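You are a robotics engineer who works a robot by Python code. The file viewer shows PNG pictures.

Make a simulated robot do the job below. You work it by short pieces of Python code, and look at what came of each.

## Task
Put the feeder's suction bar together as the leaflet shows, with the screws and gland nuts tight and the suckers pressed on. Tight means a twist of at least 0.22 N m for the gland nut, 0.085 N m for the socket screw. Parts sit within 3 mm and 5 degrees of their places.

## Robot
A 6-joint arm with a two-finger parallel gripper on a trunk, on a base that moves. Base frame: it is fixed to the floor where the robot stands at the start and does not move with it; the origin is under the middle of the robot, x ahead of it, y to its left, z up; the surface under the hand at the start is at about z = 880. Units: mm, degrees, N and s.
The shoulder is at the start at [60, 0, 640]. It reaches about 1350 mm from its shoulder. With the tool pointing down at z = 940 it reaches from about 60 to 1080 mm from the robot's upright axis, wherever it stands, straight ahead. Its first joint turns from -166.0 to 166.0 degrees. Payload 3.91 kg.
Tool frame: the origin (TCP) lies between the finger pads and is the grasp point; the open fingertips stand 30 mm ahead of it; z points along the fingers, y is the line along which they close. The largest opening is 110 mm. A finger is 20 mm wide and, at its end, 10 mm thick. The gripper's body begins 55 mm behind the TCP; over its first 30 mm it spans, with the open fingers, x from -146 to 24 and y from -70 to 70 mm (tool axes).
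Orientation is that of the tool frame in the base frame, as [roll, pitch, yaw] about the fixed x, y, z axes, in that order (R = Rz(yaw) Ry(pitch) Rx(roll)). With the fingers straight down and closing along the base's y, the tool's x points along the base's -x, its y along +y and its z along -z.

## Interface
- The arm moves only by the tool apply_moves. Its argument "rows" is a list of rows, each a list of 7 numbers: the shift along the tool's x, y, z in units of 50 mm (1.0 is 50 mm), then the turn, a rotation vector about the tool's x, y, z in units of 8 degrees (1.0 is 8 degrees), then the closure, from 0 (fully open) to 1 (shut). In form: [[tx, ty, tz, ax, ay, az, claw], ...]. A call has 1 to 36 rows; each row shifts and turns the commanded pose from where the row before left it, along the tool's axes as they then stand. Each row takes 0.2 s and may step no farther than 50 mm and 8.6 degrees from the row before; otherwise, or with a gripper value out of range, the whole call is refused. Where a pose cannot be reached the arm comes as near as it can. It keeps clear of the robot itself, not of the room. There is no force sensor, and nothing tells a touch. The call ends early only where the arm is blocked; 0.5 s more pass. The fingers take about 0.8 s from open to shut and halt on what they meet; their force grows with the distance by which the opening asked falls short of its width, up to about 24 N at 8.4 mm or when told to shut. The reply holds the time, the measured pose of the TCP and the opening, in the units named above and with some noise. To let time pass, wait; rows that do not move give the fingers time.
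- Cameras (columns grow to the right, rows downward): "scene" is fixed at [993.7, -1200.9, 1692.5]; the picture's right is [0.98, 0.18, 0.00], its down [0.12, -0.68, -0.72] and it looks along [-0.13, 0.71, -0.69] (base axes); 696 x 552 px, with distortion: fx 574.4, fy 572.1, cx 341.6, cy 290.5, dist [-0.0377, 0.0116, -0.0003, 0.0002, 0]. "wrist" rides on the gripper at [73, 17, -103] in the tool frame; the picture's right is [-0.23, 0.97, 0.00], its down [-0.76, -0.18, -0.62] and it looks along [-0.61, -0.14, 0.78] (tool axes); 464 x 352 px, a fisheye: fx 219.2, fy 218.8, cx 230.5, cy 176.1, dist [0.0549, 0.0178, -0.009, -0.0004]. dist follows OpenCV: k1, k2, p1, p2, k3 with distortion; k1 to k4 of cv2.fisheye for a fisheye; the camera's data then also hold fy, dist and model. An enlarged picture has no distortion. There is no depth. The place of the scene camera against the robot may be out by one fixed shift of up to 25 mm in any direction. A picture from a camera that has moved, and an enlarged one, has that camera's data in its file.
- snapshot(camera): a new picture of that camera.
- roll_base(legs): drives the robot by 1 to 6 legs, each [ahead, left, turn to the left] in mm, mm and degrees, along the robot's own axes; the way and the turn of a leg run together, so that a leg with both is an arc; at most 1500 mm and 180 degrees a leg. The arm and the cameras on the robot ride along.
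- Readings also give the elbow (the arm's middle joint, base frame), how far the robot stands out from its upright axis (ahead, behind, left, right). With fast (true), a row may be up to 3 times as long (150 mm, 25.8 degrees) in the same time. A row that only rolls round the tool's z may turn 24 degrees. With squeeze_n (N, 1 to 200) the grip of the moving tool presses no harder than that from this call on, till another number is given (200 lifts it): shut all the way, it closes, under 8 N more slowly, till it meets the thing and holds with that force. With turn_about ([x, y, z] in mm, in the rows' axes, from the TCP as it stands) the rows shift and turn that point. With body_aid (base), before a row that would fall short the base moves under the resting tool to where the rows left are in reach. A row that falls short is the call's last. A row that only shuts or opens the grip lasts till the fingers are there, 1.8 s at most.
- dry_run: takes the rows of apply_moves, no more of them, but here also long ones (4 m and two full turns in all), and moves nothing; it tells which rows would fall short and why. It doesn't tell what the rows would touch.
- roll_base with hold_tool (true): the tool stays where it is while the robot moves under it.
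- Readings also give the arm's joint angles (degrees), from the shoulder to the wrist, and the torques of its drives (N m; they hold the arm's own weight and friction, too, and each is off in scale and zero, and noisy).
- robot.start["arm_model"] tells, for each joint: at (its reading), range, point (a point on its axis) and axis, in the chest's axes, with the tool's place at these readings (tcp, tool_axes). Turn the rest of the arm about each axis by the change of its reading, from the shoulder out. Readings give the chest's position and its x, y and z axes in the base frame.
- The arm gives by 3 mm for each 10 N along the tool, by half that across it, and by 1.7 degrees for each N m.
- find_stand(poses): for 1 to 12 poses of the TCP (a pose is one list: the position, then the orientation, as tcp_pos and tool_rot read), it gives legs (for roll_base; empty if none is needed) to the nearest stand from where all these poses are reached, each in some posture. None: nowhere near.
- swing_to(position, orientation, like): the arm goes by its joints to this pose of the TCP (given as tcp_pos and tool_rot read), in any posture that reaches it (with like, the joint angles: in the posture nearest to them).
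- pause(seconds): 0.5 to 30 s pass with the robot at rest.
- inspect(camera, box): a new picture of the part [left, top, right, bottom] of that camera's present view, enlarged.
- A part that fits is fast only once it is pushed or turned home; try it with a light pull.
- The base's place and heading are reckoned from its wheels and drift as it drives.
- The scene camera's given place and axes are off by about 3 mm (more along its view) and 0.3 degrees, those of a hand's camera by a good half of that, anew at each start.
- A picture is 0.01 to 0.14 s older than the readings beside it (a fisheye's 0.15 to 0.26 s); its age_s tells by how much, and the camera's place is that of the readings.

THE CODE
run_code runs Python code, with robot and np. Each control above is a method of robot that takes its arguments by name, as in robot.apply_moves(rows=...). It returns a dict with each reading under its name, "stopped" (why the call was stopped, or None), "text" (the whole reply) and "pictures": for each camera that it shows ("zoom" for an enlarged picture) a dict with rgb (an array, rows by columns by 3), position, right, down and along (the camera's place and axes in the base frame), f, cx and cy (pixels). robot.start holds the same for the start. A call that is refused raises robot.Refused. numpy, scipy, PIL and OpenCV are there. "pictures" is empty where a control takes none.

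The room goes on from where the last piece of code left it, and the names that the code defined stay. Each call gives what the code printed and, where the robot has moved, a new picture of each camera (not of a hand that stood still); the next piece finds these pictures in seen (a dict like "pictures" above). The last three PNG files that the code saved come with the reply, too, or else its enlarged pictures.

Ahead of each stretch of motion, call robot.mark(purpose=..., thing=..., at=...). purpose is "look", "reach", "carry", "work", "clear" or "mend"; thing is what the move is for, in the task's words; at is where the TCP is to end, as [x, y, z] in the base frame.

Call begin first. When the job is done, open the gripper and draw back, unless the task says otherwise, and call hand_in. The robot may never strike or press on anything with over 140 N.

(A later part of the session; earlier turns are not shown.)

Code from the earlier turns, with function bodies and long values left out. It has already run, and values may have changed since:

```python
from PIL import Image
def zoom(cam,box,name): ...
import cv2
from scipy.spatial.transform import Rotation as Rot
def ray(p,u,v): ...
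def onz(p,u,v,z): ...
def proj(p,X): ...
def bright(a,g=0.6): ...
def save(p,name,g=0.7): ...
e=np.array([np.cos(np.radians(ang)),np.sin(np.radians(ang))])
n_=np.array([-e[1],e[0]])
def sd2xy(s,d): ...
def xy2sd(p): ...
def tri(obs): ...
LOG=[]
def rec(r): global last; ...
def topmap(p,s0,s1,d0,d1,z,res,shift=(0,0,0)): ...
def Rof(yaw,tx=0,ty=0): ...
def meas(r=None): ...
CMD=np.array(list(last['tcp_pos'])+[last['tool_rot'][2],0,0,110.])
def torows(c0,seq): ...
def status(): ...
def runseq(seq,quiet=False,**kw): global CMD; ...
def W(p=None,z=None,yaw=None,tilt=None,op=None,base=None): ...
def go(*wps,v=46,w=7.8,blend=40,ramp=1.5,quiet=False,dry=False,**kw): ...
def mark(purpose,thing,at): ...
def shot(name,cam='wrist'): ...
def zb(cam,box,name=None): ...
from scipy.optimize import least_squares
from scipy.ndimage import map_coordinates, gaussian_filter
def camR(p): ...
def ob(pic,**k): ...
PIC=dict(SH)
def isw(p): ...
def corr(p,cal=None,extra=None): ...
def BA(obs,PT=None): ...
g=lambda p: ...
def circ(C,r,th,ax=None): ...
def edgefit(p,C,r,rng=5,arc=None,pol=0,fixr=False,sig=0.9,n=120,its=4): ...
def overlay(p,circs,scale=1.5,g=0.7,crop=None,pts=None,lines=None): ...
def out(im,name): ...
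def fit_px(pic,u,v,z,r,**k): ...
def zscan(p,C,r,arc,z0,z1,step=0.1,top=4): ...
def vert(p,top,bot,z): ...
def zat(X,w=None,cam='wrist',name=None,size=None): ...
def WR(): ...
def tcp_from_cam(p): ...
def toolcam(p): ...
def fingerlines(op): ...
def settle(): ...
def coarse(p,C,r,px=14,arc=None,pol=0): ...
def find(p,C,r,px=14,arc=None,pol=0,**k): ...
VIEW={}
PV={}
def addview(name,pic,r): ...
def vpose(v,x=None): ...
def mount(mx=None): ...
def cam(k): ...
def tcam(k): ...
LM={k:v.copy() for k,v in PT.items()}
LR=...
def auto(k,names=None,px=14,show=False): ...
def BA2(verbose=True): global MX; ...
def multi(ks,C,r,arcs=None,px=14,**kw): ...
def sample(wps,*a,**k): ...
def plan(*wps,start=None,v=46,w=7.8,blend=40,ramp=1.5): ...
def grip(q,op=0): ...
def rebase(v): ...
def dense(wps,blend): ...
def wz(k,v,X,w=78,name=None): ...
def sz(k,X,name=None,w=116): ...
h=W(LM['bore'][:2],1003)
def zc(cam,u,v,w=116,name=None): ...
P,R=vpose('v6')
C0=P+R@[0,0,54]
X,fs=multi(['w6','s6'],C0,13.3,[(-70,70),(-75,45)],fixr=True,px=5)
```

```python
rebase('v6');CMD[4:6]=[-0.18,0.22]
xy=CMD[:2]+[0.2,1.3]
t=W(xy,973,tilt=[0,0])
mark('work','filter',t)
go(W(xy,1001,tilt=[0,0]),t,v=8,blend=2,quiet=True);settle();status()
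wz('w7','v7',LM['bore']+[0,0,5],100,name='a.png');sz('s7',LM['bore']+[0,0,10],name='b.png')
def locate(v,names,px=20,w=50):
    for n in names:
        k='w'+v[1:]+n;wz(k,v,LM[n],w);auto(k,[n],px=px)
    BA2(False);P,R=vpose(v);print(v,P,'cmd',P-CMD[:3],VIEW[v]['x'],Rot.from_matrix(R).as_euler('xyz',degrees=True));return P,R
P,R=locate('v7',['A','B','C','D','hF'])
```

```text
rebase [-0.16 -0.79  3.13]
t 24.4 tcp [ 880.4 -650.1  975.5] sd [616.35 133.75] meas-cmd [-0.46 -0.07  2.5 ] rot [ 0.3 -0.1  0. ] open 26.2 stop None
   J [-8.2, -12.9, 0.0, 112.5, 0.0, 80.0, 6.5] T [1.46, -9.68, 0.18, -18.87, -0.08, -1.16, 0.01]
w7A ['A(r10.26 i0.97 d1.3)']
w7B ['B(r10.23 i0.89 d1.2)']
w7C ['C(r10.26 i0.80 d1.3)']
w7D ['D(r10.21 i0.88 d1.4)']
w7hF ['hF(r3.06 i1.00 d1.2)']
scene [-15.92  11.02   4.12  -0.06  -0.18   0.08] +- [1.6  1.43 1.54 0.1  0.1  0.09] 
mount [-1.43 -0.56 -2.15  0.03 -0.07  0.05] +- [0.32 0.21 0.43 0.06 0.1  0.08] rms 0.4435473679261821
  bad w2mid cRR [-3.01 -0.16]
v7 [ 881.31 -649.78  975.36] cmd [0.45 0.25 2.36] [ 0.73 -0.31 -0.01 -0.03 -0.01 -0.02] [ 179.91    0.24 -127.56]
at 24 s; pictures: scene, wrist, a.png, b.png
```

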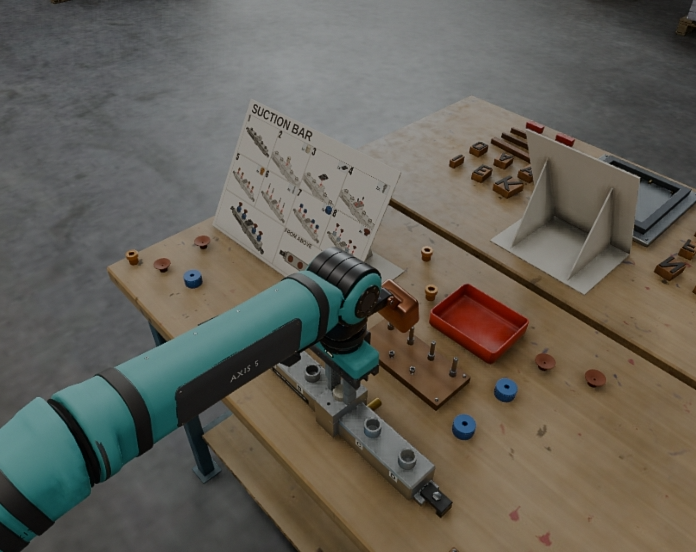

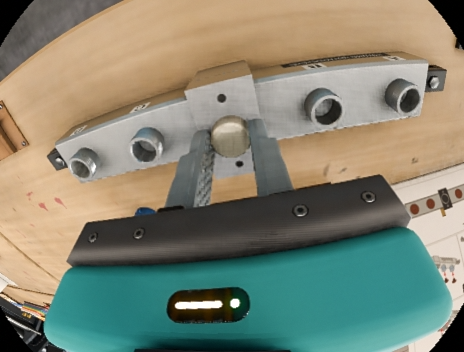

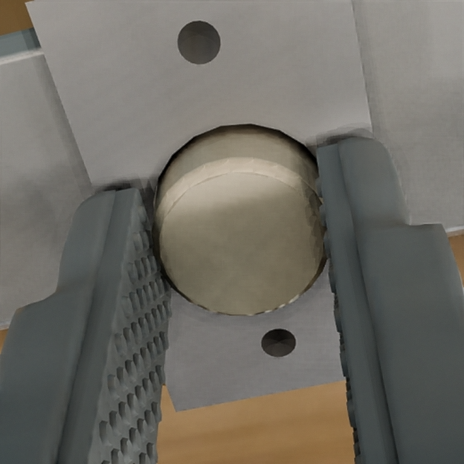

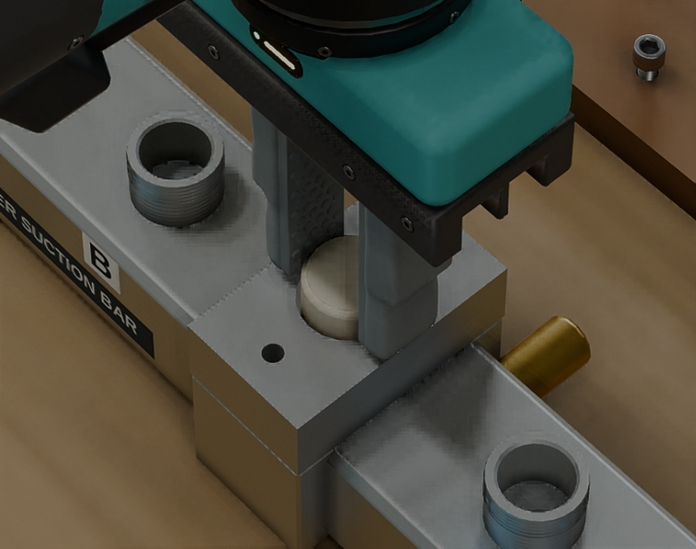

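```python
p=cam('s_cover')
ZT=880.5
cs=np.array([onz(p,*uv,ZT+5.7) for uv in [(240.5,229.5),(363,173),(469.5,311.5),(342.5,371.5)]])
print([xy2sd(c) for c in cs],cs.mean(0))
ax=(cs[2]+cs[3]-cs[0]-cs[1]);COVA=np.degrees(np.arctan2(ax[1],ax[0]));print('axis',COVA,np.linalg.norm(ax)/2)
f=find(p,onz(p,391,321,ZT+5.7),3.3,4);print(f['C'],f['r'],np.linalg.norm(f['C']-cs.mean(0)))
COV=cs.mean(0)
print(zscan(p,COV,17.8,(-40,40),884,902),zscan(p,COV,16,(-40,40),890,902))
d_=LM['hF']-LM['hR'];BARY=np.degrees(np.arctan2(d_[1],d_[0]));d2=LM['D']-LM['A'];print(BARY,np.degrees(np.arctan2(d2[1],d2[0]))-90)
for k in ['A','B','C','D','hF','hR','bore']: print(k,LM[k],xy2sd(LM[k]))
```

```text
[array([280.06,  65.48]), array([285.1 , 108.96]), array([358.83, 100.34]), array([353.09,  56.84])] [ 613.76 -509.59  886.2 ]
axis -44.20865673802318 73.88740755327126
[ 632.69 -527.97  886.2 ] 3.343542920028773 26.381953812435373
[(886.5, 30.4), (891.8, 4.7), (895.5, 58.5), (899.9, 32.2)] [(893.4, 58.3), (896.2, 0.6), (897.8, 33.6), (899.4, 0.5)]
-127.24004289528054 -127.17126484174986
A [ 764.41 -562.38  937.4 ] [470.93 132.73]
B [ 822.72 -606.58  937.4 ] [544.09 133.15]
C [ 937.73 -693.74  937.39] [688.4  134.03]
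D [ 996.01 -737.99  937.4 ] [761.57 134.4 ]
hF [ 863.88 -671.71  942.26] [616.39 106.55]
hR [ 896.6  -628.66  942.27] [616.14 160.62]
bore [ 880.21 -650.14  942.27] [616.22 133.6 ]
at 24 s; pictures: none, as the robot has not moved
```

```python
CMD[4:6]=[0.08,-0.05]
mark('clear','filter',W(z=1010))
runseq(np.vstack([grip(W(z=975),52)]),quiet=True)
g_=W(COV[:2],918.5,-44.2,[0,0])
mark('reach','cover',g_)
s1=plan(W(z=1015),W(COV[:2],1000,-44.2,[0,0]),g_,blend=[35,45],w=8.2)
print(len(s1))
runseq(np.vstack([s1,g_[None],grip(g_)]));settle()
wz('w8','v8',COV+[0,0,5],150,name='a.png');sz('s8',COV+[0,0,10],name='b.png')
```

```text
14
t 29.2 tcp [ 613.9 -506.9  916.2] sd [317.74  85.12] meas-cmd [ 0.14  2.69 -2.3 ] rot [-0.14 -0.   -0.1 ] open 35.2 stop None
   J [-42.4, -4.4, 0.0, 110.9, -0.1, 73.5, -42.5] T [1.31, -20.47, 0.24, -18.67, 0.23, -0.32, 0.0]
at 30 s; pictures: scene, wrist, a.png, b.png
```

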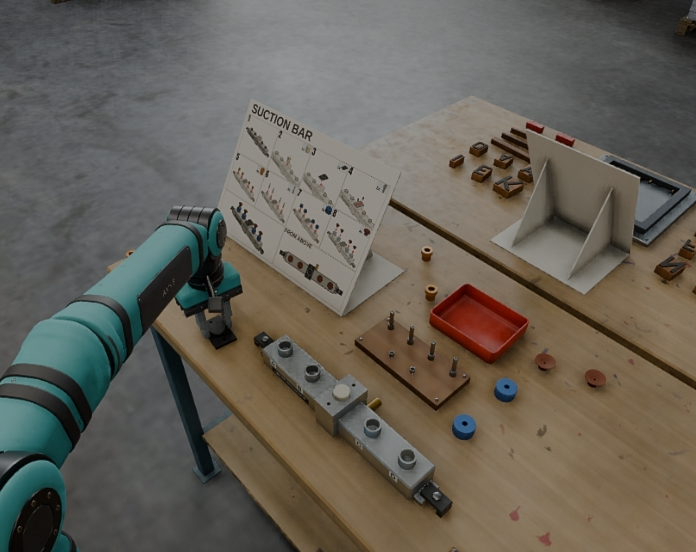

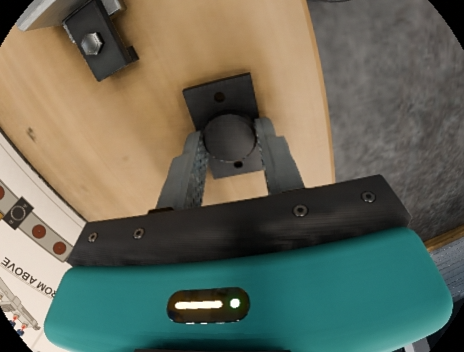

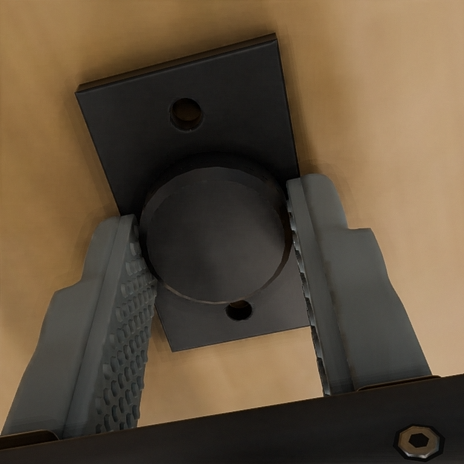

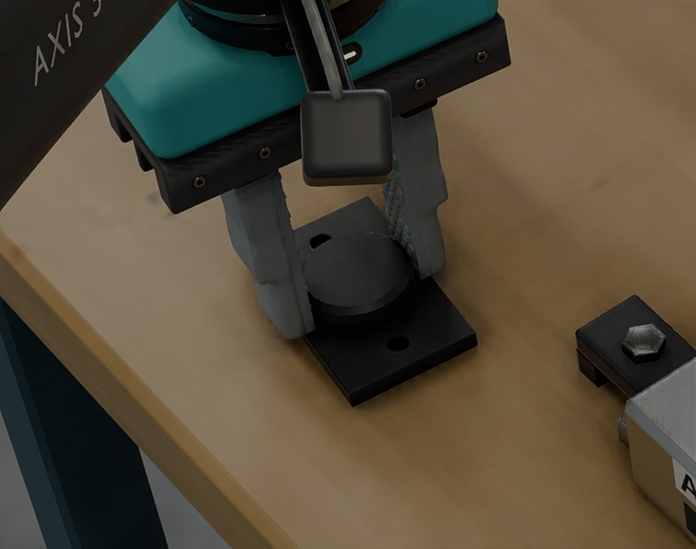

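```python
sz('s8f',LM['bore'])
p=cam('s8f');print('filter top',zscan(p,LM['bore'],13.4,(140,220),944,958))
p=cam('s8');f1=find(p,onz(p,399,344,886.2),3.34,4,pol=1);print(f1['C'],f1['r'],f1['inl'])
cs=np.array([onz(p,*uv,886.2) for uv in [(369,196),(476.5,334),(351,393.5)]]);print(cs,(cs[0]+cs[2])/2)
p=cam('w8');P,R=vpose('v8');print(P)
for z in [885,886.2,887.5]:
    fa=find(p,onz(p,187,114,z),3.34,4);fb=find(p,onz(p,239,309,z),3.34,4,arc=(110,250),fixr=True)
    c=[onz(p,*uv,z) for uv in [(75,92),(277,40),(173,351)]]
    print(z,fa['C'],fa['r'],fa['inl'],fb['C'],np.linalg.norm(fa['C']-fb['C']),R.T@(fa['C']-P),R.T@(fb['C']-P),np.linalg.norm(c[0]-c[1]),np.linalg.norm(c[0]-c[2]))
Image.fromarray(cv2.resize(bright(PIC['w8']['rgb'],0.5),None,fx=2,fy=2,interpolation=cv2.INTER_CUBIC)).save('a.png')
```

```text
filter top [(951.2, 30.7), (953.0, 1.3), (955.2, 0.8), (957.0, 1.0)]
[ 634.11 -526.5   886.2 ] 3.363221774047821 0.9416666666666667
[[ 603.83 -466.79  886.2 ]
 [ 657.26 -518.29  886.2 ]
 [ 626.59 -549.05  886.2 ]] [ 615.21 -507.92  886.2 ]
[ 614.41 -506.53  916.11]
885 [ 636.15 -527.02  885.  ] 3.510639563455534 0.775 [ 596.77 -489.33  885.  ] 54.512486628249945 [29.78 -0.56 31.19] [-24.73  -0.03  31.04] 44.16008370612171 74.35167940171074
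886.2 [ 636.31 -527.38  886.2 ] 3.4797726395068485 0.775 [ 597.3  -490.04  886.2 ] 53.996937314669985 [30.14 -0.42 30.  ] [-23.85   0.11  29.84] 43.771808799986864 73.6979466884129
887.5 [ 636.48 -527.77  887.5 ] 3.4464009688951474 0.775 [ 597.88 -490.81  887.5 ] 53.437056573820264 [30.54 -0.25 28.7 ] [-22.89   0.26  28.55] 43.351177651674256 72.98973624900695
at 30 s; pictures: a.png
```

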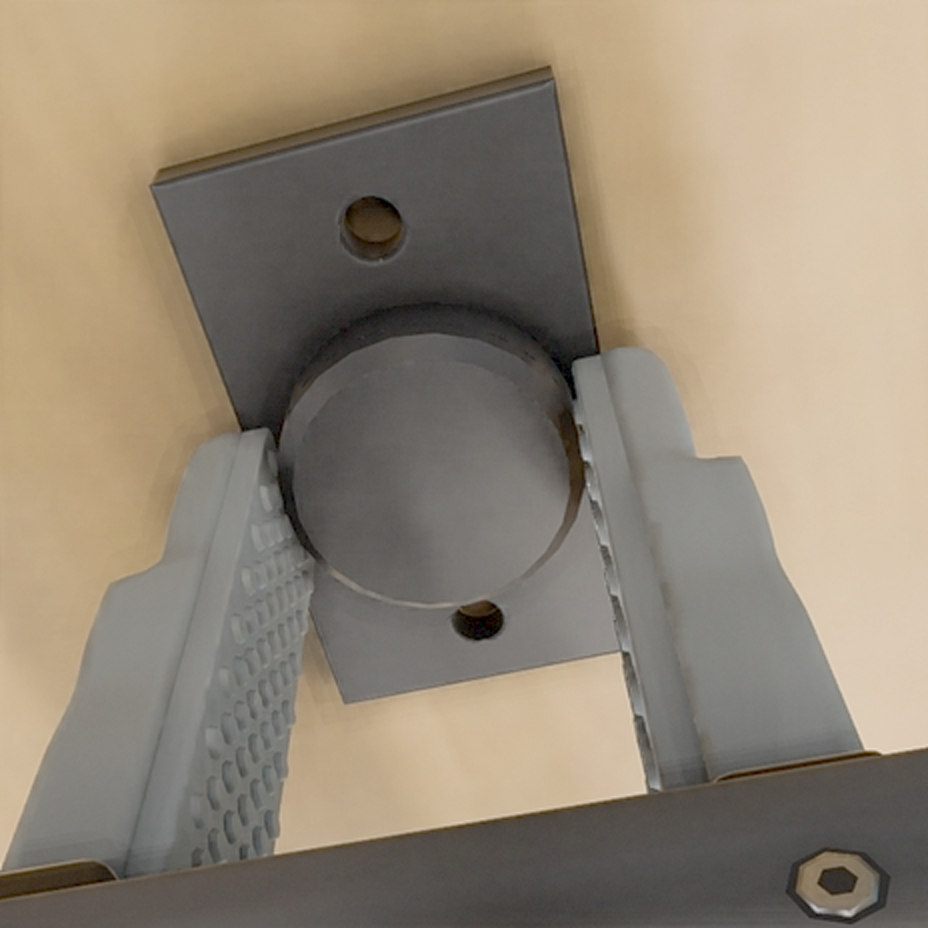

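```python
rebase('v8');CMD[4:6]=[-0.1,0.0]
def tcp_for(target,inhand,yaw,tilt=(0,0)): return np.array(target,float)-Rof(yaw,*tilt).apply(inhand)
yw=-127.7
h=W(tcp_for([*LM['bore'][:2],957+5.7],[3.15,-0.15,29.9],yw),None,yw,[0,0]);print(h)
mark('carry','cover',h)
go(W(z=1012),W(h[:2],1012,yw,[0,0]),h,blend=[55,12],w=8.2,quiet=True);settle();status()
wz('w9','v9',LM['bore']+[0,0,20],150,name='a.png');sz('s9',LM['bore']+[0,0,10],name='b.png')
P,R=locate('v9',['A','B','C','D'])
```

```text
rebase [ 0.65  3.05 -2.39]
[ 882.01 -647.56  992.6  -127.7     0.      0.      0.  ]
t 33.6 tcp [ 883.6 -647.8  992.7] sd [617.49 137.52] meas-cmd [ 1.59 -0.24  0.1 ] rot [-0.16  0.12  0.1 ] open 35.2 stop None
   J [-8.1, -12.7, 0.0, 110.4, 0.0, 82.3, 6.4] T [1.09, -13.23, 0.36, -20.32, 0.06, -0.33, -0.03]
w9A ['A(r10.25 i0.99 d0.5)']
w9B ['B(r10.23 i0.93 d0.4)']
w9C ['C(r10.25 i0.78 d0.3)']
w9D ['D(r10.25 i0.82 d0.3)']
scene [-15.97  11.12   3.99  -0.06  -0.19   0.08] +- [1.55 1.42 1.5  0.1  0.09 0.08] 
mount [-1.43 -0.56 -2.14  0.03 -0.07  0.05] +- [0.32 0.2  0.43 0.06 0.1  0.08] rms 0.43404185913712917
  bad w2mid cRR [-3.01 -0.16]
v9 [ 883.23 -648.27  993.88] cmd [ 1.21 -0.71  1.28] [-0.29 -0.08  0.11  0.01  0.02  0.01] [-180.     -0.16 -127.54]
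at 34 s; pictures: scene, wrist, a.png, b.png
```

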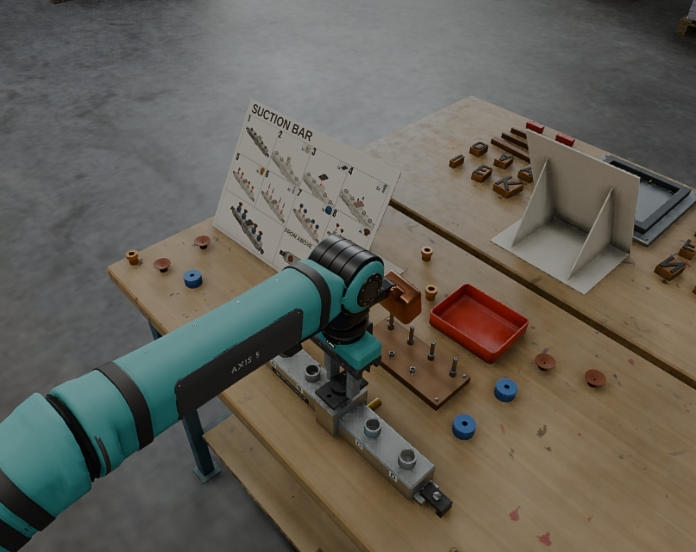

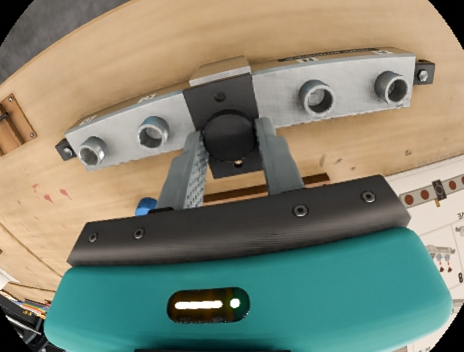

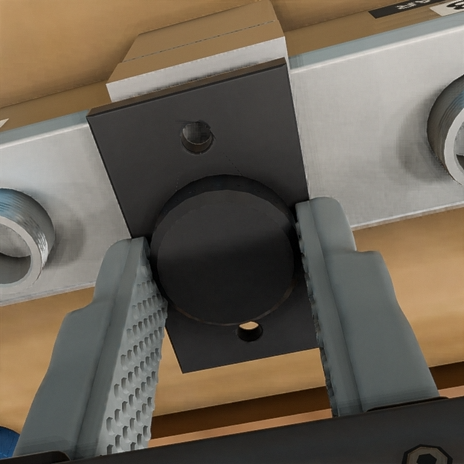

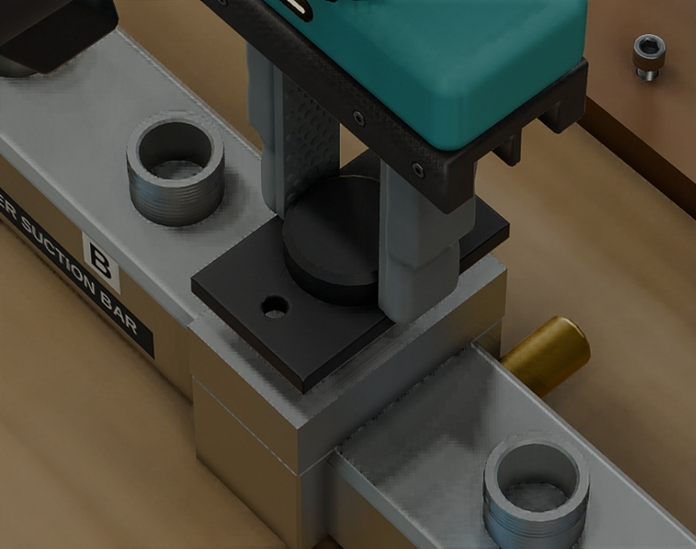

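```python
def linefit(p,A,B,rng=4,n=30,sig=0.9,pol=0):
    """edge near the 3D segment A-B; gives image points on the edge"""
    img=np.stack([gaussian_filter(p['rgb'][...,k].astype(float),sig) for k in range(3)],-1);img=255*(np.clip(img,1,255)/255)**0.5
    q=proj(p,np.linspace(A,B,n));t=q[-1]-q[0];t/=np.linalg.norm(t);N=np.array([t[1],-t[0]])
    s=np.arange(-rng-0.5,rng+0.51,0.25);pts=q[:,None]+s[None,:,None]*N
    pr=np.stack([map_coordinates(img[...,k],[pts[...,1],pts[...,0]],order=3,mode='nearest') for k in range(3)],-1)
    gr=np.gradient(pr,axis=1);g_=np.linalg.norm(gr,axis=2) if pol==0 else np.clip(pol*gr.sum(2),0,None)
    i=np.argmax(g_[:,2:-2],1)+2;ii=np.arange(n);a,b,c=g_[ii,i-1],g_[ii,i],g_[ii,i+1]
    off=s[i]+0.25*np.clip(0.5*(a-c)/(a-2*b+c-1e-9),-1,1);x=np.linspace(0,1,n)
    co=least_squares(lambda c:c[0]+(c[1]-c[0])*x-off,[np.median(off)]*2,loss='cauchy',f_scale=0.3).x
    return q[0]+co[0]*N,q[-1]+co[1]*N,np.mean(np.abs(co[0]+(co[1]-co[0])*x-off)<0.7)
P,R=vpose('v9')
ca=lambda x,y,z=29.9:P+R@[x,y,z]
z=ca(3.15,0)[2]
pw,ps=cam('w9'),cam('s9')
X,fs=multi(['w9','s9'],ca(30.14,-0.42),3.34,[(-80,80),(100,260)],px=4,fixr=True)
print('front hole pred',ca(30.14,-0.42),'rel',X-LM['hF'],xy2sd(X)-xy2sd(LM['hF']))
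for nm,uv,p in [('w FR',(87,116),pw),('w FL',(287,64),pw),('w RR',(183,373),pw),('s FL',(191,277),ps),('s FR',(302,381),ps),('s RR',(510,224),ps)]:
    print(nm,xy2sd(onz(p,*uv,X[2])))
for k in ['cFL','cFR','cRR']: print(k,xy2sd(LM[k]))
# long right edge of the cover in the scene picture, left edge in the wrist picture
a=onz(ps,305,379,X[2]);b=onz(ps,380,322,X[2]);c=onz(ps,470,254,X[2]);d=onz(ps,507,226,X[2])
q=linefit(pw,onz(pw,89,121,X[2]),onz(pw,130,232,X[2]));q2=linefit(pw,onz(pw,170,338,X[2]),onz(pw,181,368,X[2]))
print([xy2sd(onz(pw,*u,X[2])) for u in (q[0],q[1],q2[0],q2[1])],q[2],q2[2])
print('hR',xy2sd(LM['hR']),'hF',xy2sd(LM['hF']))
fb=find(pw,ca(-23.85,0.11),3.34,3,arc=(110,250),fixr=True);print('rear hole',xy2sd(onz(pw,*fb['uv'],X[2]))-xy2sd(LM['hR']))
```

```text
w9 [ 864.46 -672.56  964.06] r 3.34 inl 0.64
   s9 [ 864.94 -672.23  964.06] r 3.34 inl 0.92
  tri [ 864.72 -672.36  963.93] [0.28, 0.28]
front hole pred [ 865.15 -672.49  964.06] rel [ 0.76 -0.68 21.66] [ 1.01 -0.07]
w FR [639.53  96.81]
w FL [595.72  96.54]
w RR [638.95 170.71]
s FL [595.81  96.63]
s FR [639.55  96.74]
s RR [639.33 170.73]
cFL [594.59  96.25]
cFR [638.6   95.92]
cRR [638.37 171.58]
[array([639.87,  97.93]), array([639.61, 124.9 ]), array([639.28, 157.85]), array([639.22, 168.83])] 1.0 1.0
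hR [616.21 160.68] hF [616.45 106.62]
rear hole [ 1.04 -0.02]
at 34 s; pictures: none, as the robot has not moved
```

```python
rebase('v9')
xy=CMD[:2]-1.0*e
t=W(xy,CMD[2]-17.5)
mark('work','cover',t)
go(W(xy,CMD[2]-3),t,v=7,blend=1.5,quiet=True);settle();status()
wz('w10','v10',LM['bore']+[0,0,6],150,name='a.png');sz('s10',LM['bore']+[0,0,10],name='b.png')
P,R=locate('v10',['A','B','C','D'])
X,fs=multi(['w10','s10'],ca(30.14,-0.42),3.34,[(-80,80),(100,260)],px=4,fixr=True)
print('front hole rel',X-LM['hF'],xy2sd(X)-xy2sd(LM['hF']))
pw=cam('w10');fb=find(pw,ca(-23.85,0.11),3.34,3,arc=(110,250),fixr=True);print('rear hole',xy2sd(onz(pw,*fb['uv'],X[2]))-xy2sd(LM['hR']))
```

```text
rebase [ 1.21 -0.71  1.28]
t 35.3 tcp [ 882.7 -648.4  977.6] sd [617.14 136.49] meas-cmd [ 0.27 -0.74  1.22] rot [-0.16  0.12  0.1 ] open 35.2 stop None
   J [-8.2, -12.6, 0.0, 112.0, 0.0, 80.7, 6.4] T [0.97, -12.09, 0.14, -18.98, 0.06, -0.32, -0.01]
w10A ['A(r10.23 i0.97 d0.7)']
w10B ['B(r10.22 i0.92 d0.6)']
w10C ['C(r10.23 i0.78 d0.3)']
w10D ['D(r10.24 i0.87 d0.1)']
scene [-16.04  11.21   3.8   -0.06  -0.2    0.07] +- [1.52 1.41 1.47 0.1  0.09 0.08] 
mount [-1.42 -0.55 -2.13  0.04 -0.08  0.05] +- [0.32 0.19 0.43 0.06 0.1  0.08] rms 0.429141897434814
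  bad w2mid cRR [-3.01 -0.16]
v10 [ 882.27 -648.29  978.11] cmd [-0.16 -0.63  1.73] [-0.41  0.02  0.24 -0.01 -0.01  0.02] [ 179.98   -0.2  -127.55]
   w10 [ 863.91 -672.67  948.31] r 3.34 inl 0.94
   s10 [ 863.88 -672.25  948.31] r 3.34 inl 0.87
  tri [ 863.87 -672.68  948.79] [0.11, 0.11]
front hole rel [-0.19 -0.98  6.54] [ 0.45 -0.9 ]
rear hole [ 0.11 -1.02]
at 35 s; pictures: scene, wrist, a.png, b.png
```

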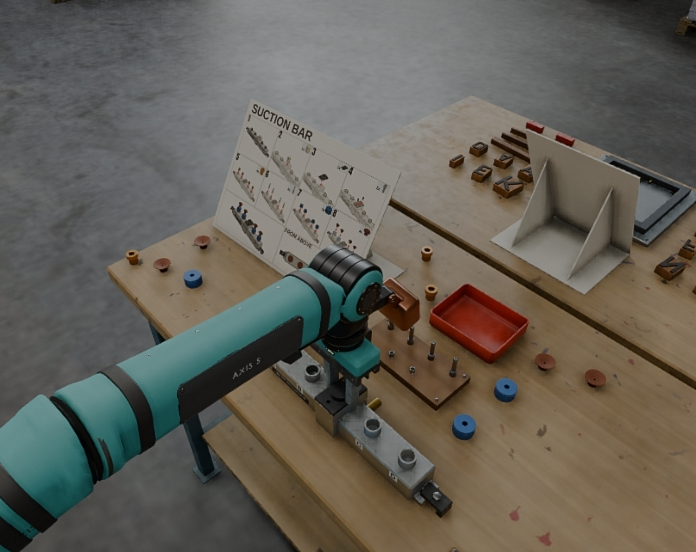

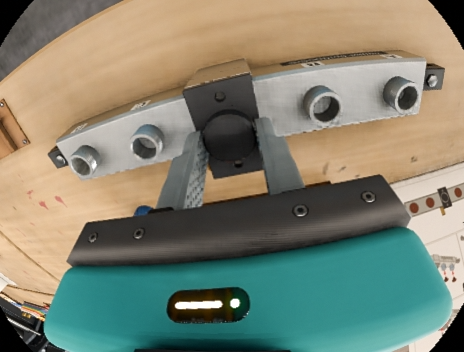

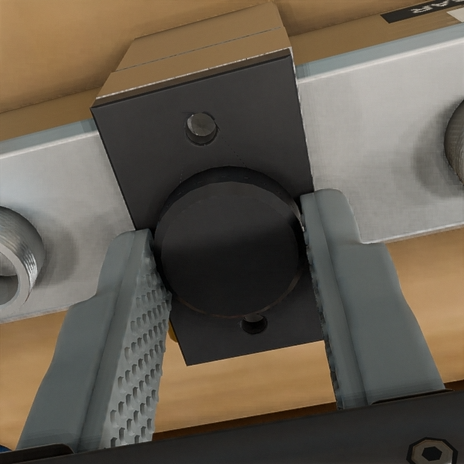

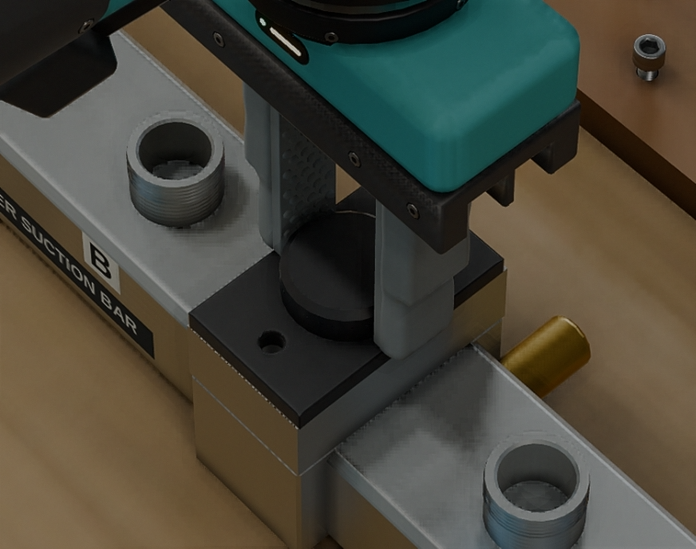

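```python
xy=CMD[:2]+0.9*n_-0.15*e
t=W(xy,CMD[2]-1.5)
mark('work','cover',t)
runseq([W(xy,CMD[2]+0.5),t],quiet=True);settle();status()
wz('w11','v11',LM['bore']+[0,0,6],150);sz('s11',LM['bore']+[0,0,10],name='b.png')
wz('w11h','v11',LM['hF']+[0,0,6],50,name='a.png')
P,R=locate('v11',['A','B','C','D'])
X,fs=multi(['w11h','s11'],ca(30.14,-0.42),3.34,[(-80,80),(100,260)],px=6,fixr=True)
print('front hole rel',X-LM['hF'],xy2sd(X)-xy2sd(LM['hF']))
pw=cam('w11');fb=find(pw,ca(-23.85,0.11),3.34,3,arc=(110,250),fixr=True);print('rear hole',xy2sd(onz(pw,*fb['uv'],X[2]))-xy2sd(LM['hR']))
out(overlay(cam('w11h'),[(LM['hF'],3.05),(X,3.34)],3,crop=(130,130,330,330)),'a.png')
```

```text
t 36.4 tcp [ 882.6 -648.3  977.6] sd [617.   136.51] meas-cmd [-0.26 -1.44  2.72] rot [-0.16  0.12  0.1 ] open 35.2 stop None
   J [-8.2, -12.6, 0.0, 112.0, 0.0, 80.7, 6.5] T [0.4, -9.91, 0.15, -17.29, 0.35, -0.45, -0.01]
w11A ['A(r10.23 i0.97 d0.5)']
w11B ['B(r10.24 i0.88 d0.4)']
w11C ['C(r10.25 i0.78 d0.2)']
w11D ['D(r10.22 i0.87 d0.0)']
scene [-16.11  11.28   3.71  -0.06  -0.2    0.07] +- [1.5  1.4  1.45 0.1  0.09 0.08] 
mount [-1.42 -0.54 -2.13  0.04 -0.08  0.05] +- [0.32 0.19 0.43 0.05 0.1  0.08] rms 0.42340618384956824
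  bad w2mid cRR [-3.01 -0.16]
v11 [ 882.24 -648.2   978.06] cmd [-0.62 -1.35  3.19] [-0.3  -0.04  0.2  -0.    0.    0.03] [ 179.97   -0.21 -127.54]
   w11h [ 863.87 -672.53  948.27] r 3.34 inl 0.85
   s11 [ 863.84 -672.1   948.27] r 3.34 inl 0.92
  tri [ 863.83 -672.53  948.76] [0.12, 0.12]
front hole rel [-0.29 -0.84  6.52] [ 0.29 -0.84]
rear hole [ 0.01 -1.02]
at 36 s; pictures: scene, wrist, b.png, a.png
```

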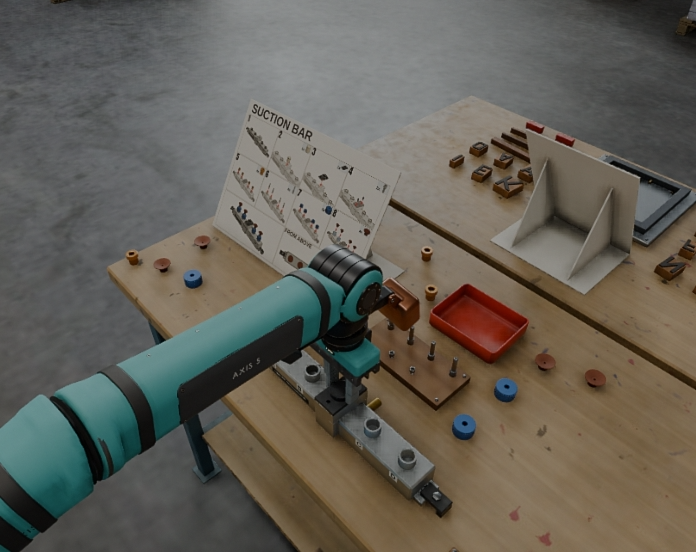

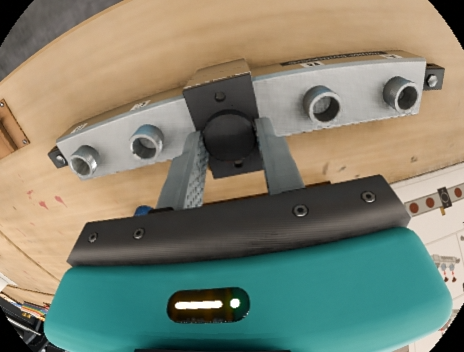

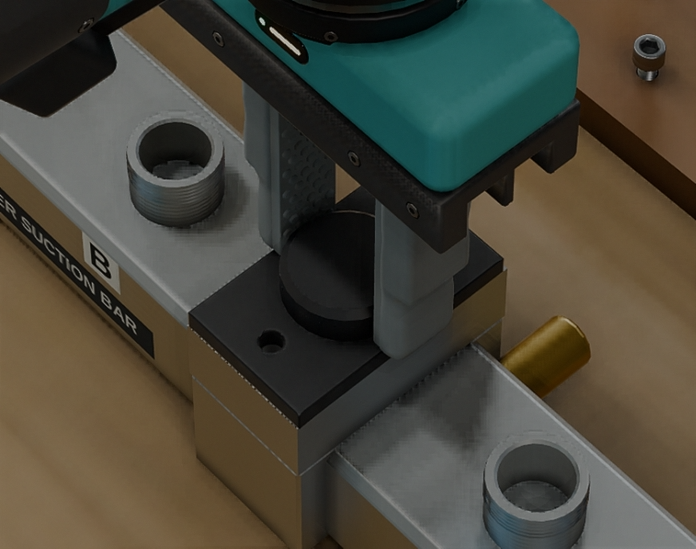

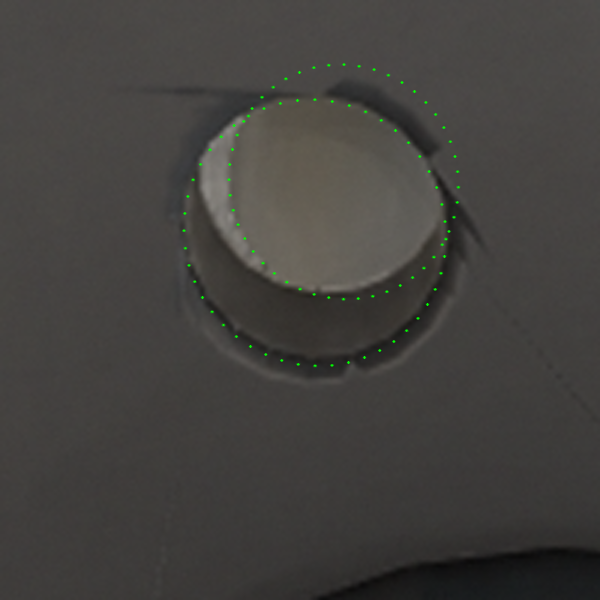

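```python
t=W(CMD[:2]-0.3*n_-0.15*e,CMD[2]+2.8)
mark('work','cover',t)
runseq([t],quiet=True);settle();status()
def chk(v):
    global P,R
    wz('w%s'%v,'v%s'%v,LM['bore']+[0,0,6],150);sz('s%s'%v,LM['bore']+[0,0,10])
    wz('w%sh'%v,'v%s'%v,LM['hF']+[0,0,6],50)
    P,R=locate('v%s'%v,['A','B','C','D'])
    X,fs=multi(['w%sh'%v,'s%s'%v],ca(30.14,-0.42),3.34,[(-80,80),(100,260)],px=6,fixr=True)
    print('front hole rel',X-LM['hF'],xy2sd(X)-xy2sd(LM['hF']))
    pw=cam('w%s'%v);fb=find(pw,ca(-23.85,0.11),3.34,3,arc=(110,250),fixr=True);print('rear hole',xy2sd(onz(pw,*fb['uv'],X[2]))-xy2sd(LM['hR']))
    out(overlay(cam('w%sh'%v),[(LM['hF'],3.05),(X,3.34)],3,crop=(130,130,330,330)),'a.png')
chk(12)
```

```text
t 37.7 tcp [ 882.4 -648.7  979.6] sd [617.08 136.07] meas-cmd [-0.16 -1.7   1.92] rot [-0.24  0.18  0.1 ] open 35.2 stop None
   J [-8.3, -12.7, 0.0, 111.9, 0.0, 80.9, 6.5] T [0.81, -13.47, 0.34, -20.01, -0.01, -0.42, 0.01]
w12A ['A(r10.27 i0.98 d0.3)']
w12B ['B(r10.27 i0.88 d0.4)']
w12C ['C(r10.29 i0.78 d0.7)']
w12D ['D(r10.27 i0.85 d0.9)']
scene [-16.01  11.31   3.65  -0.06  -0.2    0.07] +- [1.48 1.4  1.44 0.1  0.09 0.08] 
mount [-1.42 -0.55 -2.13  0.04 -0.08  0.05] +- [0.32 0.19 0.43 0.05 0.1  0.07] rms 0.4155934182969639
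  bad w2mid cRR [-3.01 -0.16]
v12 [ 881.75 -647.95  979.85] cmd [-0.81 -0.95  2.17] [-0.29  0.09 -0.33  0.02  0.02  0.01] [-180.     -0.2  -127.53]
   w12h [ 863.4  -672.27  950.05] r 3.34 inl 0.91
   s12 [ 863.36 -671.86  950.05] r 3.34 inl 0.91
  tri [ 863.35 -672.27  950.51] [0.11, 0.11]
front hole rel [-0.81 -0.57  8.2 ] [-0.3  -0.95]
rear hole [-0.6  -1.03]
at 38 s; pictures: scene, wrist, a.png
```

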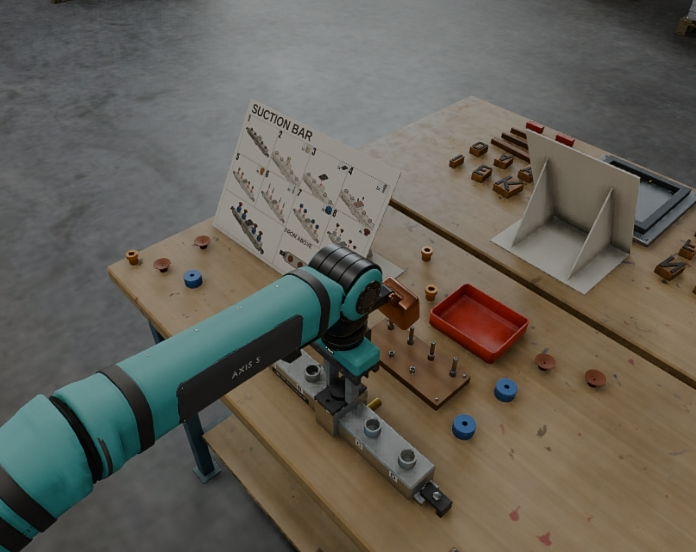

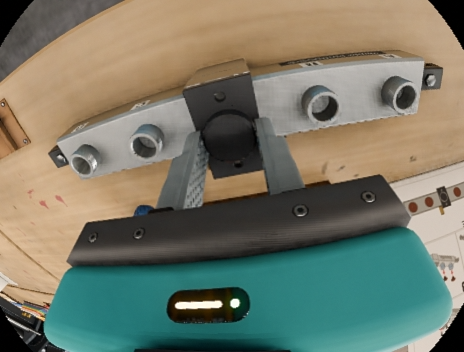

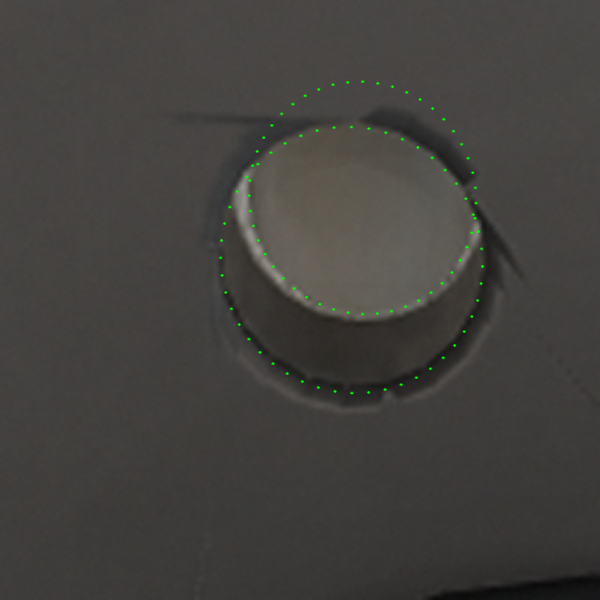

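```python
xy=CMD[:2]+0.8*n_
t=W(xy,CMD[2]-2.2)
mark('work','cover',t)
runseq([W(xy,CMD[2]),t],quiet=True);settle();status()
chk(13)
```

```text
t 38.8 tcp [ 882.5 -648.1  978.2] sd [616.79 136.61] meas-cmd [-0.55 -1.73  2.72] rot [-0.24  0.18  0.1 ] open 35.2 stop None
   J [-8.3, -12.5, 0.0, 111.9, 0.0, 80.7, 6.5] T [1.02, -12.05, 0.24, -19.06, -0.06, -0.64, 0.01]
w13A ['A(r10.26 i0.96 d0.7)']
w13B ['B(r10.26 i0.88 d0.7)']
w13C ['C(r10.26 i0.78 d0.9)']
w13D ['D(r10.26 i0.87 d0.9)']
scene [-15.92  11.32   3.55  -0.06  -0.19   0.07] +- [1.47 1.4  1.42 0.1  0.09 0.08] 
mount [-1.42 -0.56 -2.13  0.04 -0.08  0.04] +- [0.32 0.19 0.43 0.05 0.1  0.07] rms 0.41654970350803044
  bad w2mid cRR [-3.01 -0.16]
v13 [ 882.29 -647.21  978.1 ] cmd [-0.76 -0.84  2.62] [-0.25  0.7  -0.05 -0.   -0.01  0.04] [ 179.99   -0.26 -127.54]
   w13h [ 863.91 -671.56  948.34] r 3.34 inl 0.91
   s13 [ 863.82 -671.09  948.34] r 3.34 inl 0.96
  tri [ 863.84 -671.58  948.92] [0.11, 0.11]
front hole rel [-0.36  0.23  6.57] [-0.43 -0.04]
rear hole [-0.73 -0.28]
at 39 s; pictures: scene, wrist, a.png
```

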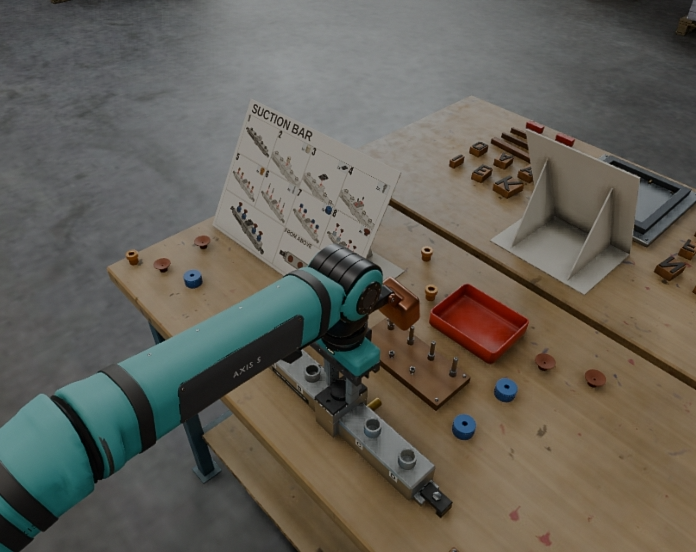

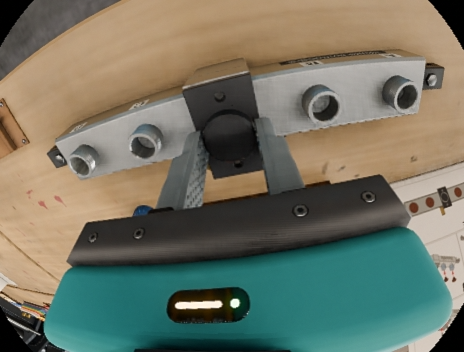

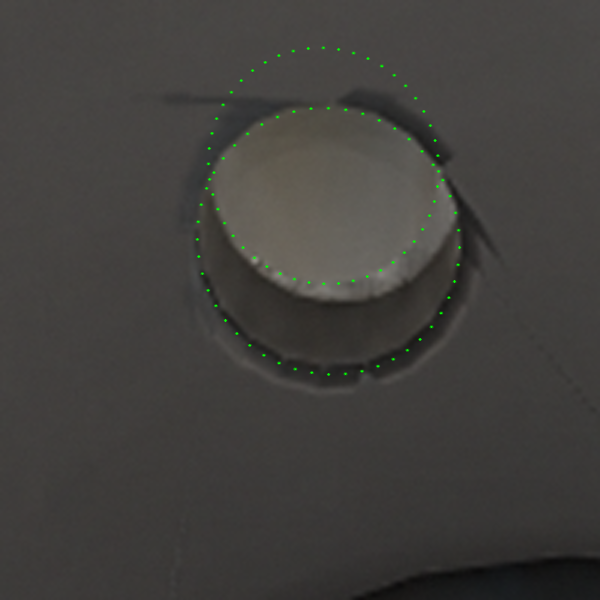

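```python
CMD[4:6]=[-0.18,0.18];CMD[3]+=0.15
CMD[:3]+=[-0.7,-0.8,1.2]
mark('clear','cover',W(z=1005))
runseq(grip(W(z=CMD[2]+0.7),46),quiet=True)
YB=-127.3
h=W(tcp_for(LM['sc2']+[0,0,9],[-6,0,30],YB),None,YB,[0,0],26);print(h)
mark('reach','socket screw',W(h[:2],932.5))
go(W(z=1010),W(h[:2],1005,YB,[0,0],26),h,blend=[18,35],quiet=True);settle();status()
wz('w14','v14',LM['sc2'],70,name='a.png');sz('s14',LM['sc2']+[0,0,10],name='b.png')
wz('w14b','v14',LM['sc1'],50);sz('s14c',LM['bore'],name='c.png')
```

```text
[ 984.71 -554.03  946.98 -127.3     0.      0.     26.  ]
t 42.1 tcp [ 986.7 -554.   947.3] sd [642.18 274.7 ] meas-cmd [1.99 0.03 0.32] rot [ 0.46 -0.22 -0.3 ] open 35.4 stop None
   J [-4.3, 0.5, 0.0, 102.4, 0.1, 76.5, 2.6] T [1.21, -26.48, 0.14, -20.1, 0.06, -0.34, -0.01]
at 42 s; pictures: scene, wrist, a.png, b.png, c.png
```

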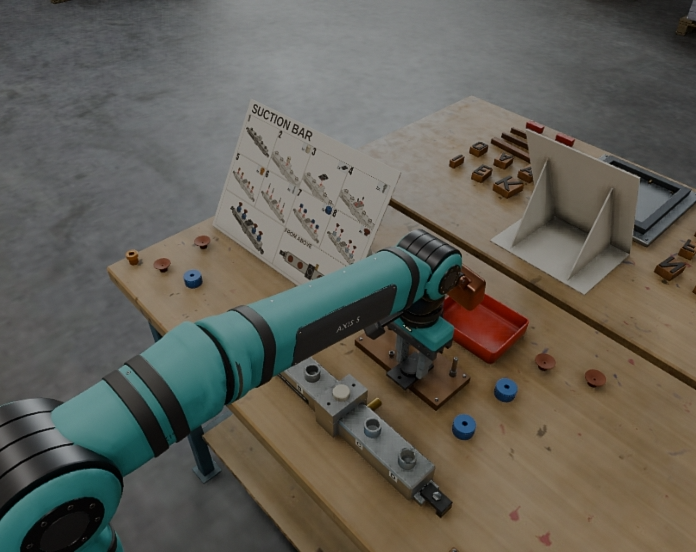

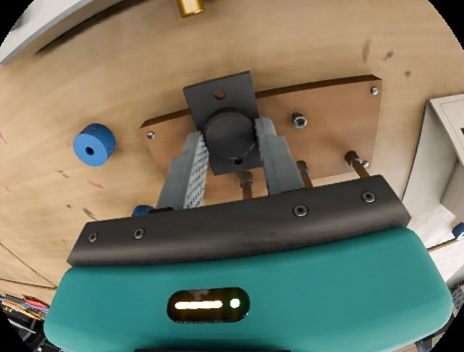

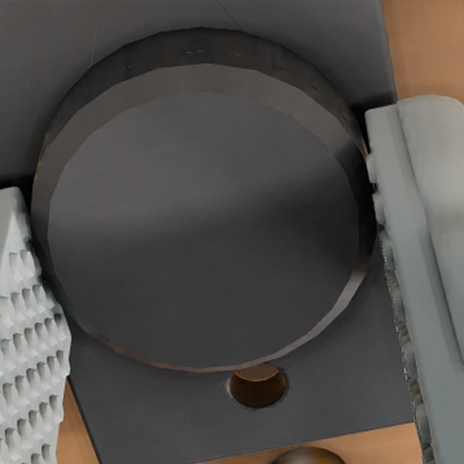

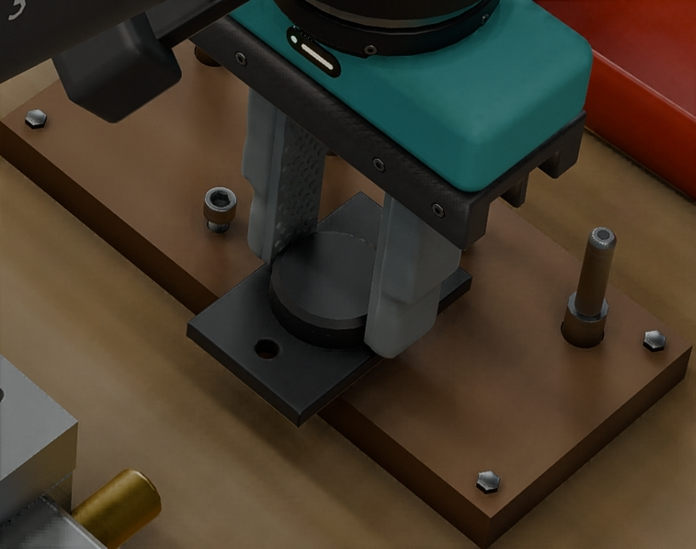

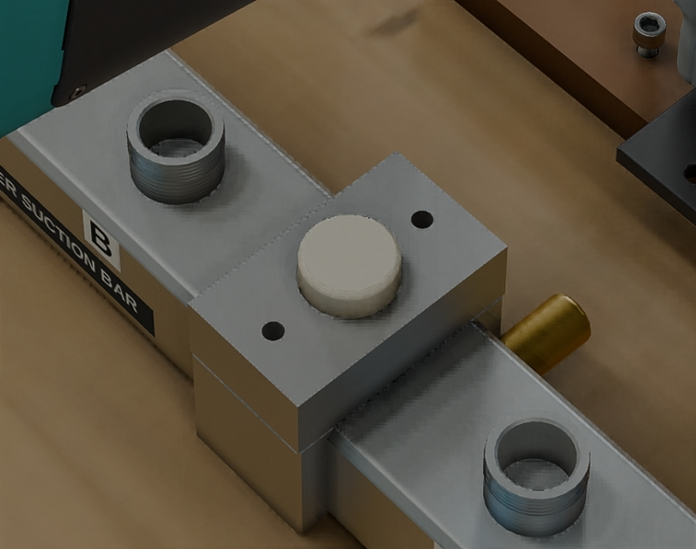

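```python
for l in LOG[-4:]: print(l['t'],l['tcp_pos'],l['opening'],l.get('cmd'))
wz('w14c','v14',CMD[:3]-[0,0,30],150,name='a.png')
wz('w14n3','v14',LM['nut3'],56);auto('w14n3',['nut3']);
LR['sc1']=(4.9,0)
BA2(False);P,R=vpose('v14');print(P,P-CMD[:3],Rot.from_matrix(R).as_euler('xyz',degrees=True))
def cover_in_hand(k):
    p=cam(k);best=None
    for zt in np.arange(29,38,0.5):
        fa=find(p,ca(30.14,-0.42,zt),3.34,8,arc=(-80,80),fixr=True);fb=find(p,ca(-23.85,0.11,zt),3.34,8,arc=(110,250),fixr=True)
        d=np.linalg.norm(fa['C']-fb['C'])
        print(zt,round(d,2),R.T@(fa['C']-P),R.T@(fb['C']-P),fa['inl'],fb['inl'])
cover_in_hand('w14c')
X,fs=multi(['w14c','s14'],ca(30.14,-0.42,31),3.34,[(-80,80),(100,260)],px=8,fixr=True);print(R.T@(X-P))
```

```text
38.8 [882.5, -648.1, 978.2] 35.2 [ 883.05 -646.37  975.48 -127.7     0.      0.      0.  ]
39.6 [883.1, -648.1, 977.5] 46.1 [ 882.35 -647.17  977.38 -127.55   -0.18    0.18   46.  ]
41.6 [986.8, -554.1, 947.5] 35.4 [ 984.71 -554.03  946.98 -127.3     0.      0.     26.  ]
42.1 [986.7, -554.0, 947.3] 35.4 [ 984.71 -554.03  946.98 -127.3     0.      0.     26.  ]
w14n3 ['nut3(r17.98 i0.88 d0.5)']
scene [-15.94  11.41   3.58  -0.07  -0.2    0.07] +- [1.47 1.38 1.42 0.1  0.09 0.08] 
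mount [-1.43 -0.56 -2.13  0.04 -0.07  0.04] +- [0.32 0.19 0.43 0.05 0.1  0.07] rms 0.41442818851134133
  bad w2mid cRR [-3.01 -0.16]
[ 986.75 -553.77  948.08] [2.04 0.26 1.11] [ 179.84    0.45 -127.63]
29.0 51.89 [31.88  0.22 28.99] [-20.     0.91  28.97] 0.7169811320754716 1.0
29.5 52.11 [31.75  0.15 29.49] [-20.36   0.84  29.47] 0.6981132075471698 1.0
30.0 52.33 [31.61  0.08 29.99] [-20.71   0.78  29.98] 0.6981132075471698 1.0
30.5 52.55 [31.48  0.02 30.49] [-21.07   0.72  30.48] 0.6981132075471698 1.0
31.0 52.78 [31.34 -0.03 30.99] [-21.43   0.66  30.98] 0.6981132075471698 1.0
31.5 53.0 [31.21 -0.09 31.49] [-21.79   0.59  31.49] 0.6981132075471698 1.0
32.0 53.23 [31.08 -0.15 31.99] [-22.15   0.53  31.99] 0.6792452830188679 1.0
32.5 53.69 [31.19  0.15 32.49] [-22.5    0.47  32.49] 0.5849056603773585 1.0
33.0 53.67 [30.81 -0.27 33.  ] [-22.86   0.4   32.99] 0.6981132075471698 1.0
33.5 53.9 [30.67 -0.33 33.5 ] [-23.22   0.34  33.5 ] 0.660377358490566 1.0
34.0 54.12 [30.54 -0.38 34.  ] [-23.58   0.28  34.  ] 0.660377358490566 1.0
34.5 54.38 [30.44 -0.39 34.5 ] [-23.93   0.22  34.5 ] 0.6792452830188679 1.0
35.0 54.81 [30.52 -0.12 35.  ] [-24.29   0.15  35.  ] 0.5849056603773585 0.9782608695652174
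35.5 55.04 [30.39 -0.17 35.5 ] [-24.65   0.09  35.51] 0.5849056603773585 0.9782608695652174
36.0 55.26 [30.25 -0.22 36.  ] [-25.01   0.03  36.01] 0.5849056603773585 0.9782608695652174
36.5 55.49 [30.12 -0.28 36.5 ] [-25.36  -0.04  36.51] 0.6037735849056604 0.9782608695652174
37.0 55.71 [29.99 -0.33 37.  ] [-25.72  -0.1   37.01] 0.5849056603773585 0.9782608695652174
37.5 55.93 [29.85 -0.38 37.5 ] [-26.08  -0.16  37.52] 0.5849056603773585 0.9782608695652174
   w14c [ 967.72 -578.37  916.85] r 3.34 inl 0.70
   s14 [ 968.28 -579.58  916.85] r 3.34 inl 1.00
  tri [ 968.26 -578.04  914.89] [0.01, 0.01]
[30.77 -0.27 32.96]
at 42 s; pictures: a.png
```

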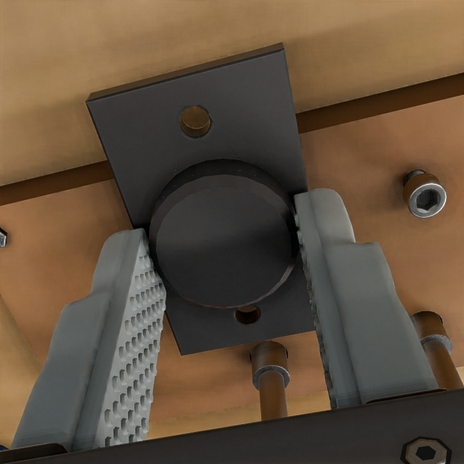

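```python
print(robot.dry_run(rows=[[0,0,0,0,0,0,1]]))
for i,l in enumerate(LOG): print(i,l['t'],l.get('cmd'))
```

```text
{'stopped': None, 'text': 'every row is in reach', 'every row is in reach': '', 'pictures': {}}
0 3.3 None
1 8.3 None
2 11.7 [1204.53 -701.86 1140.   -127.5     0.      0.     70.  ]
3 12.2 None
4 12.7 None
5 13.2 None
6 13.8 None
7 14.3 None
8 16.5 [1208.4 -670.7  957.  -127.5    0.     0.    48. ]
9 17.0 [1208.4 -670.7  957.  -127.5    0.     0.    48. ]
10 18.5 [1210.3 -668.4  933.5 -127.5    0.     0.     0. ]
11 21.7 [ 880.81 -650.54 1003.   -127.5     0.      0.      0.  ]
12 22.2 [ 880.81 -650.54 1003.   -127.5     0.      0.      0.  ]
13 23.9 [ 880.86 -650.03  973.   -127.5     0.      0.      0.  ]
14 24.4 [ 880.86 -650.03  973.   -127.5     0.      0.      0.  ]
15 25.4 [ 880.86 -650.03  975.   -127.5     0.08   -0.05   52.  ]
16 29.2 [ 613.76 -509.59  918.5   -44.2     0.      0.      0.  ]
17 29.7 [ 613.76 -509.59  918.5   -44.2     0.      0.      0.  ]
18 33.1 [ 882.01 -647.56  992.6  -127.7     0.      0.      0.  ]
19 33.6 [ 882.01 -647.56  992.6  -127.7     0.      0.      0.  ]
20 34.8 [ 882.43 -647.66  976.38 -127.7     0.      0.      0.  ]
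21 35.3 [ 882.43 -647.66  976.38 -127.7     0.      0.      0.  ]
22 35.9 [ 882.86 -646.86  974.88 -127.7     0.      0.      0.  ]
23 36.4 [ 882.86 -646.86  974.88 -127.7     0.      0.      0.  ]
24 37.2 [ 882.56 -647.    977.68 -127.7     0.      0.      0.  ]
25 37.7 [ 882.56 -647.    977.68 -127.7     0.      0.      0.  ]
26 38.3 [ 883.05 -646.37  975.48 -127.7     0.      0.      0.  ]
27 38.8 [ 883.05 -646.37  975.48 -127.7     0.      0.      0.  ]
28 39.6 [ 882.35 -647.17  977.38 -127.55   -0.18    0.18   46.  ]
29 41.6 [ 984.71 -554.03  946.98 -127.3     0.      0.     26.  ]
30 42.1 [ 984.71 -554.03  946.98 -127.3     0.      0.     26.  ]
at 42 s; pictures: scene, wrist
```

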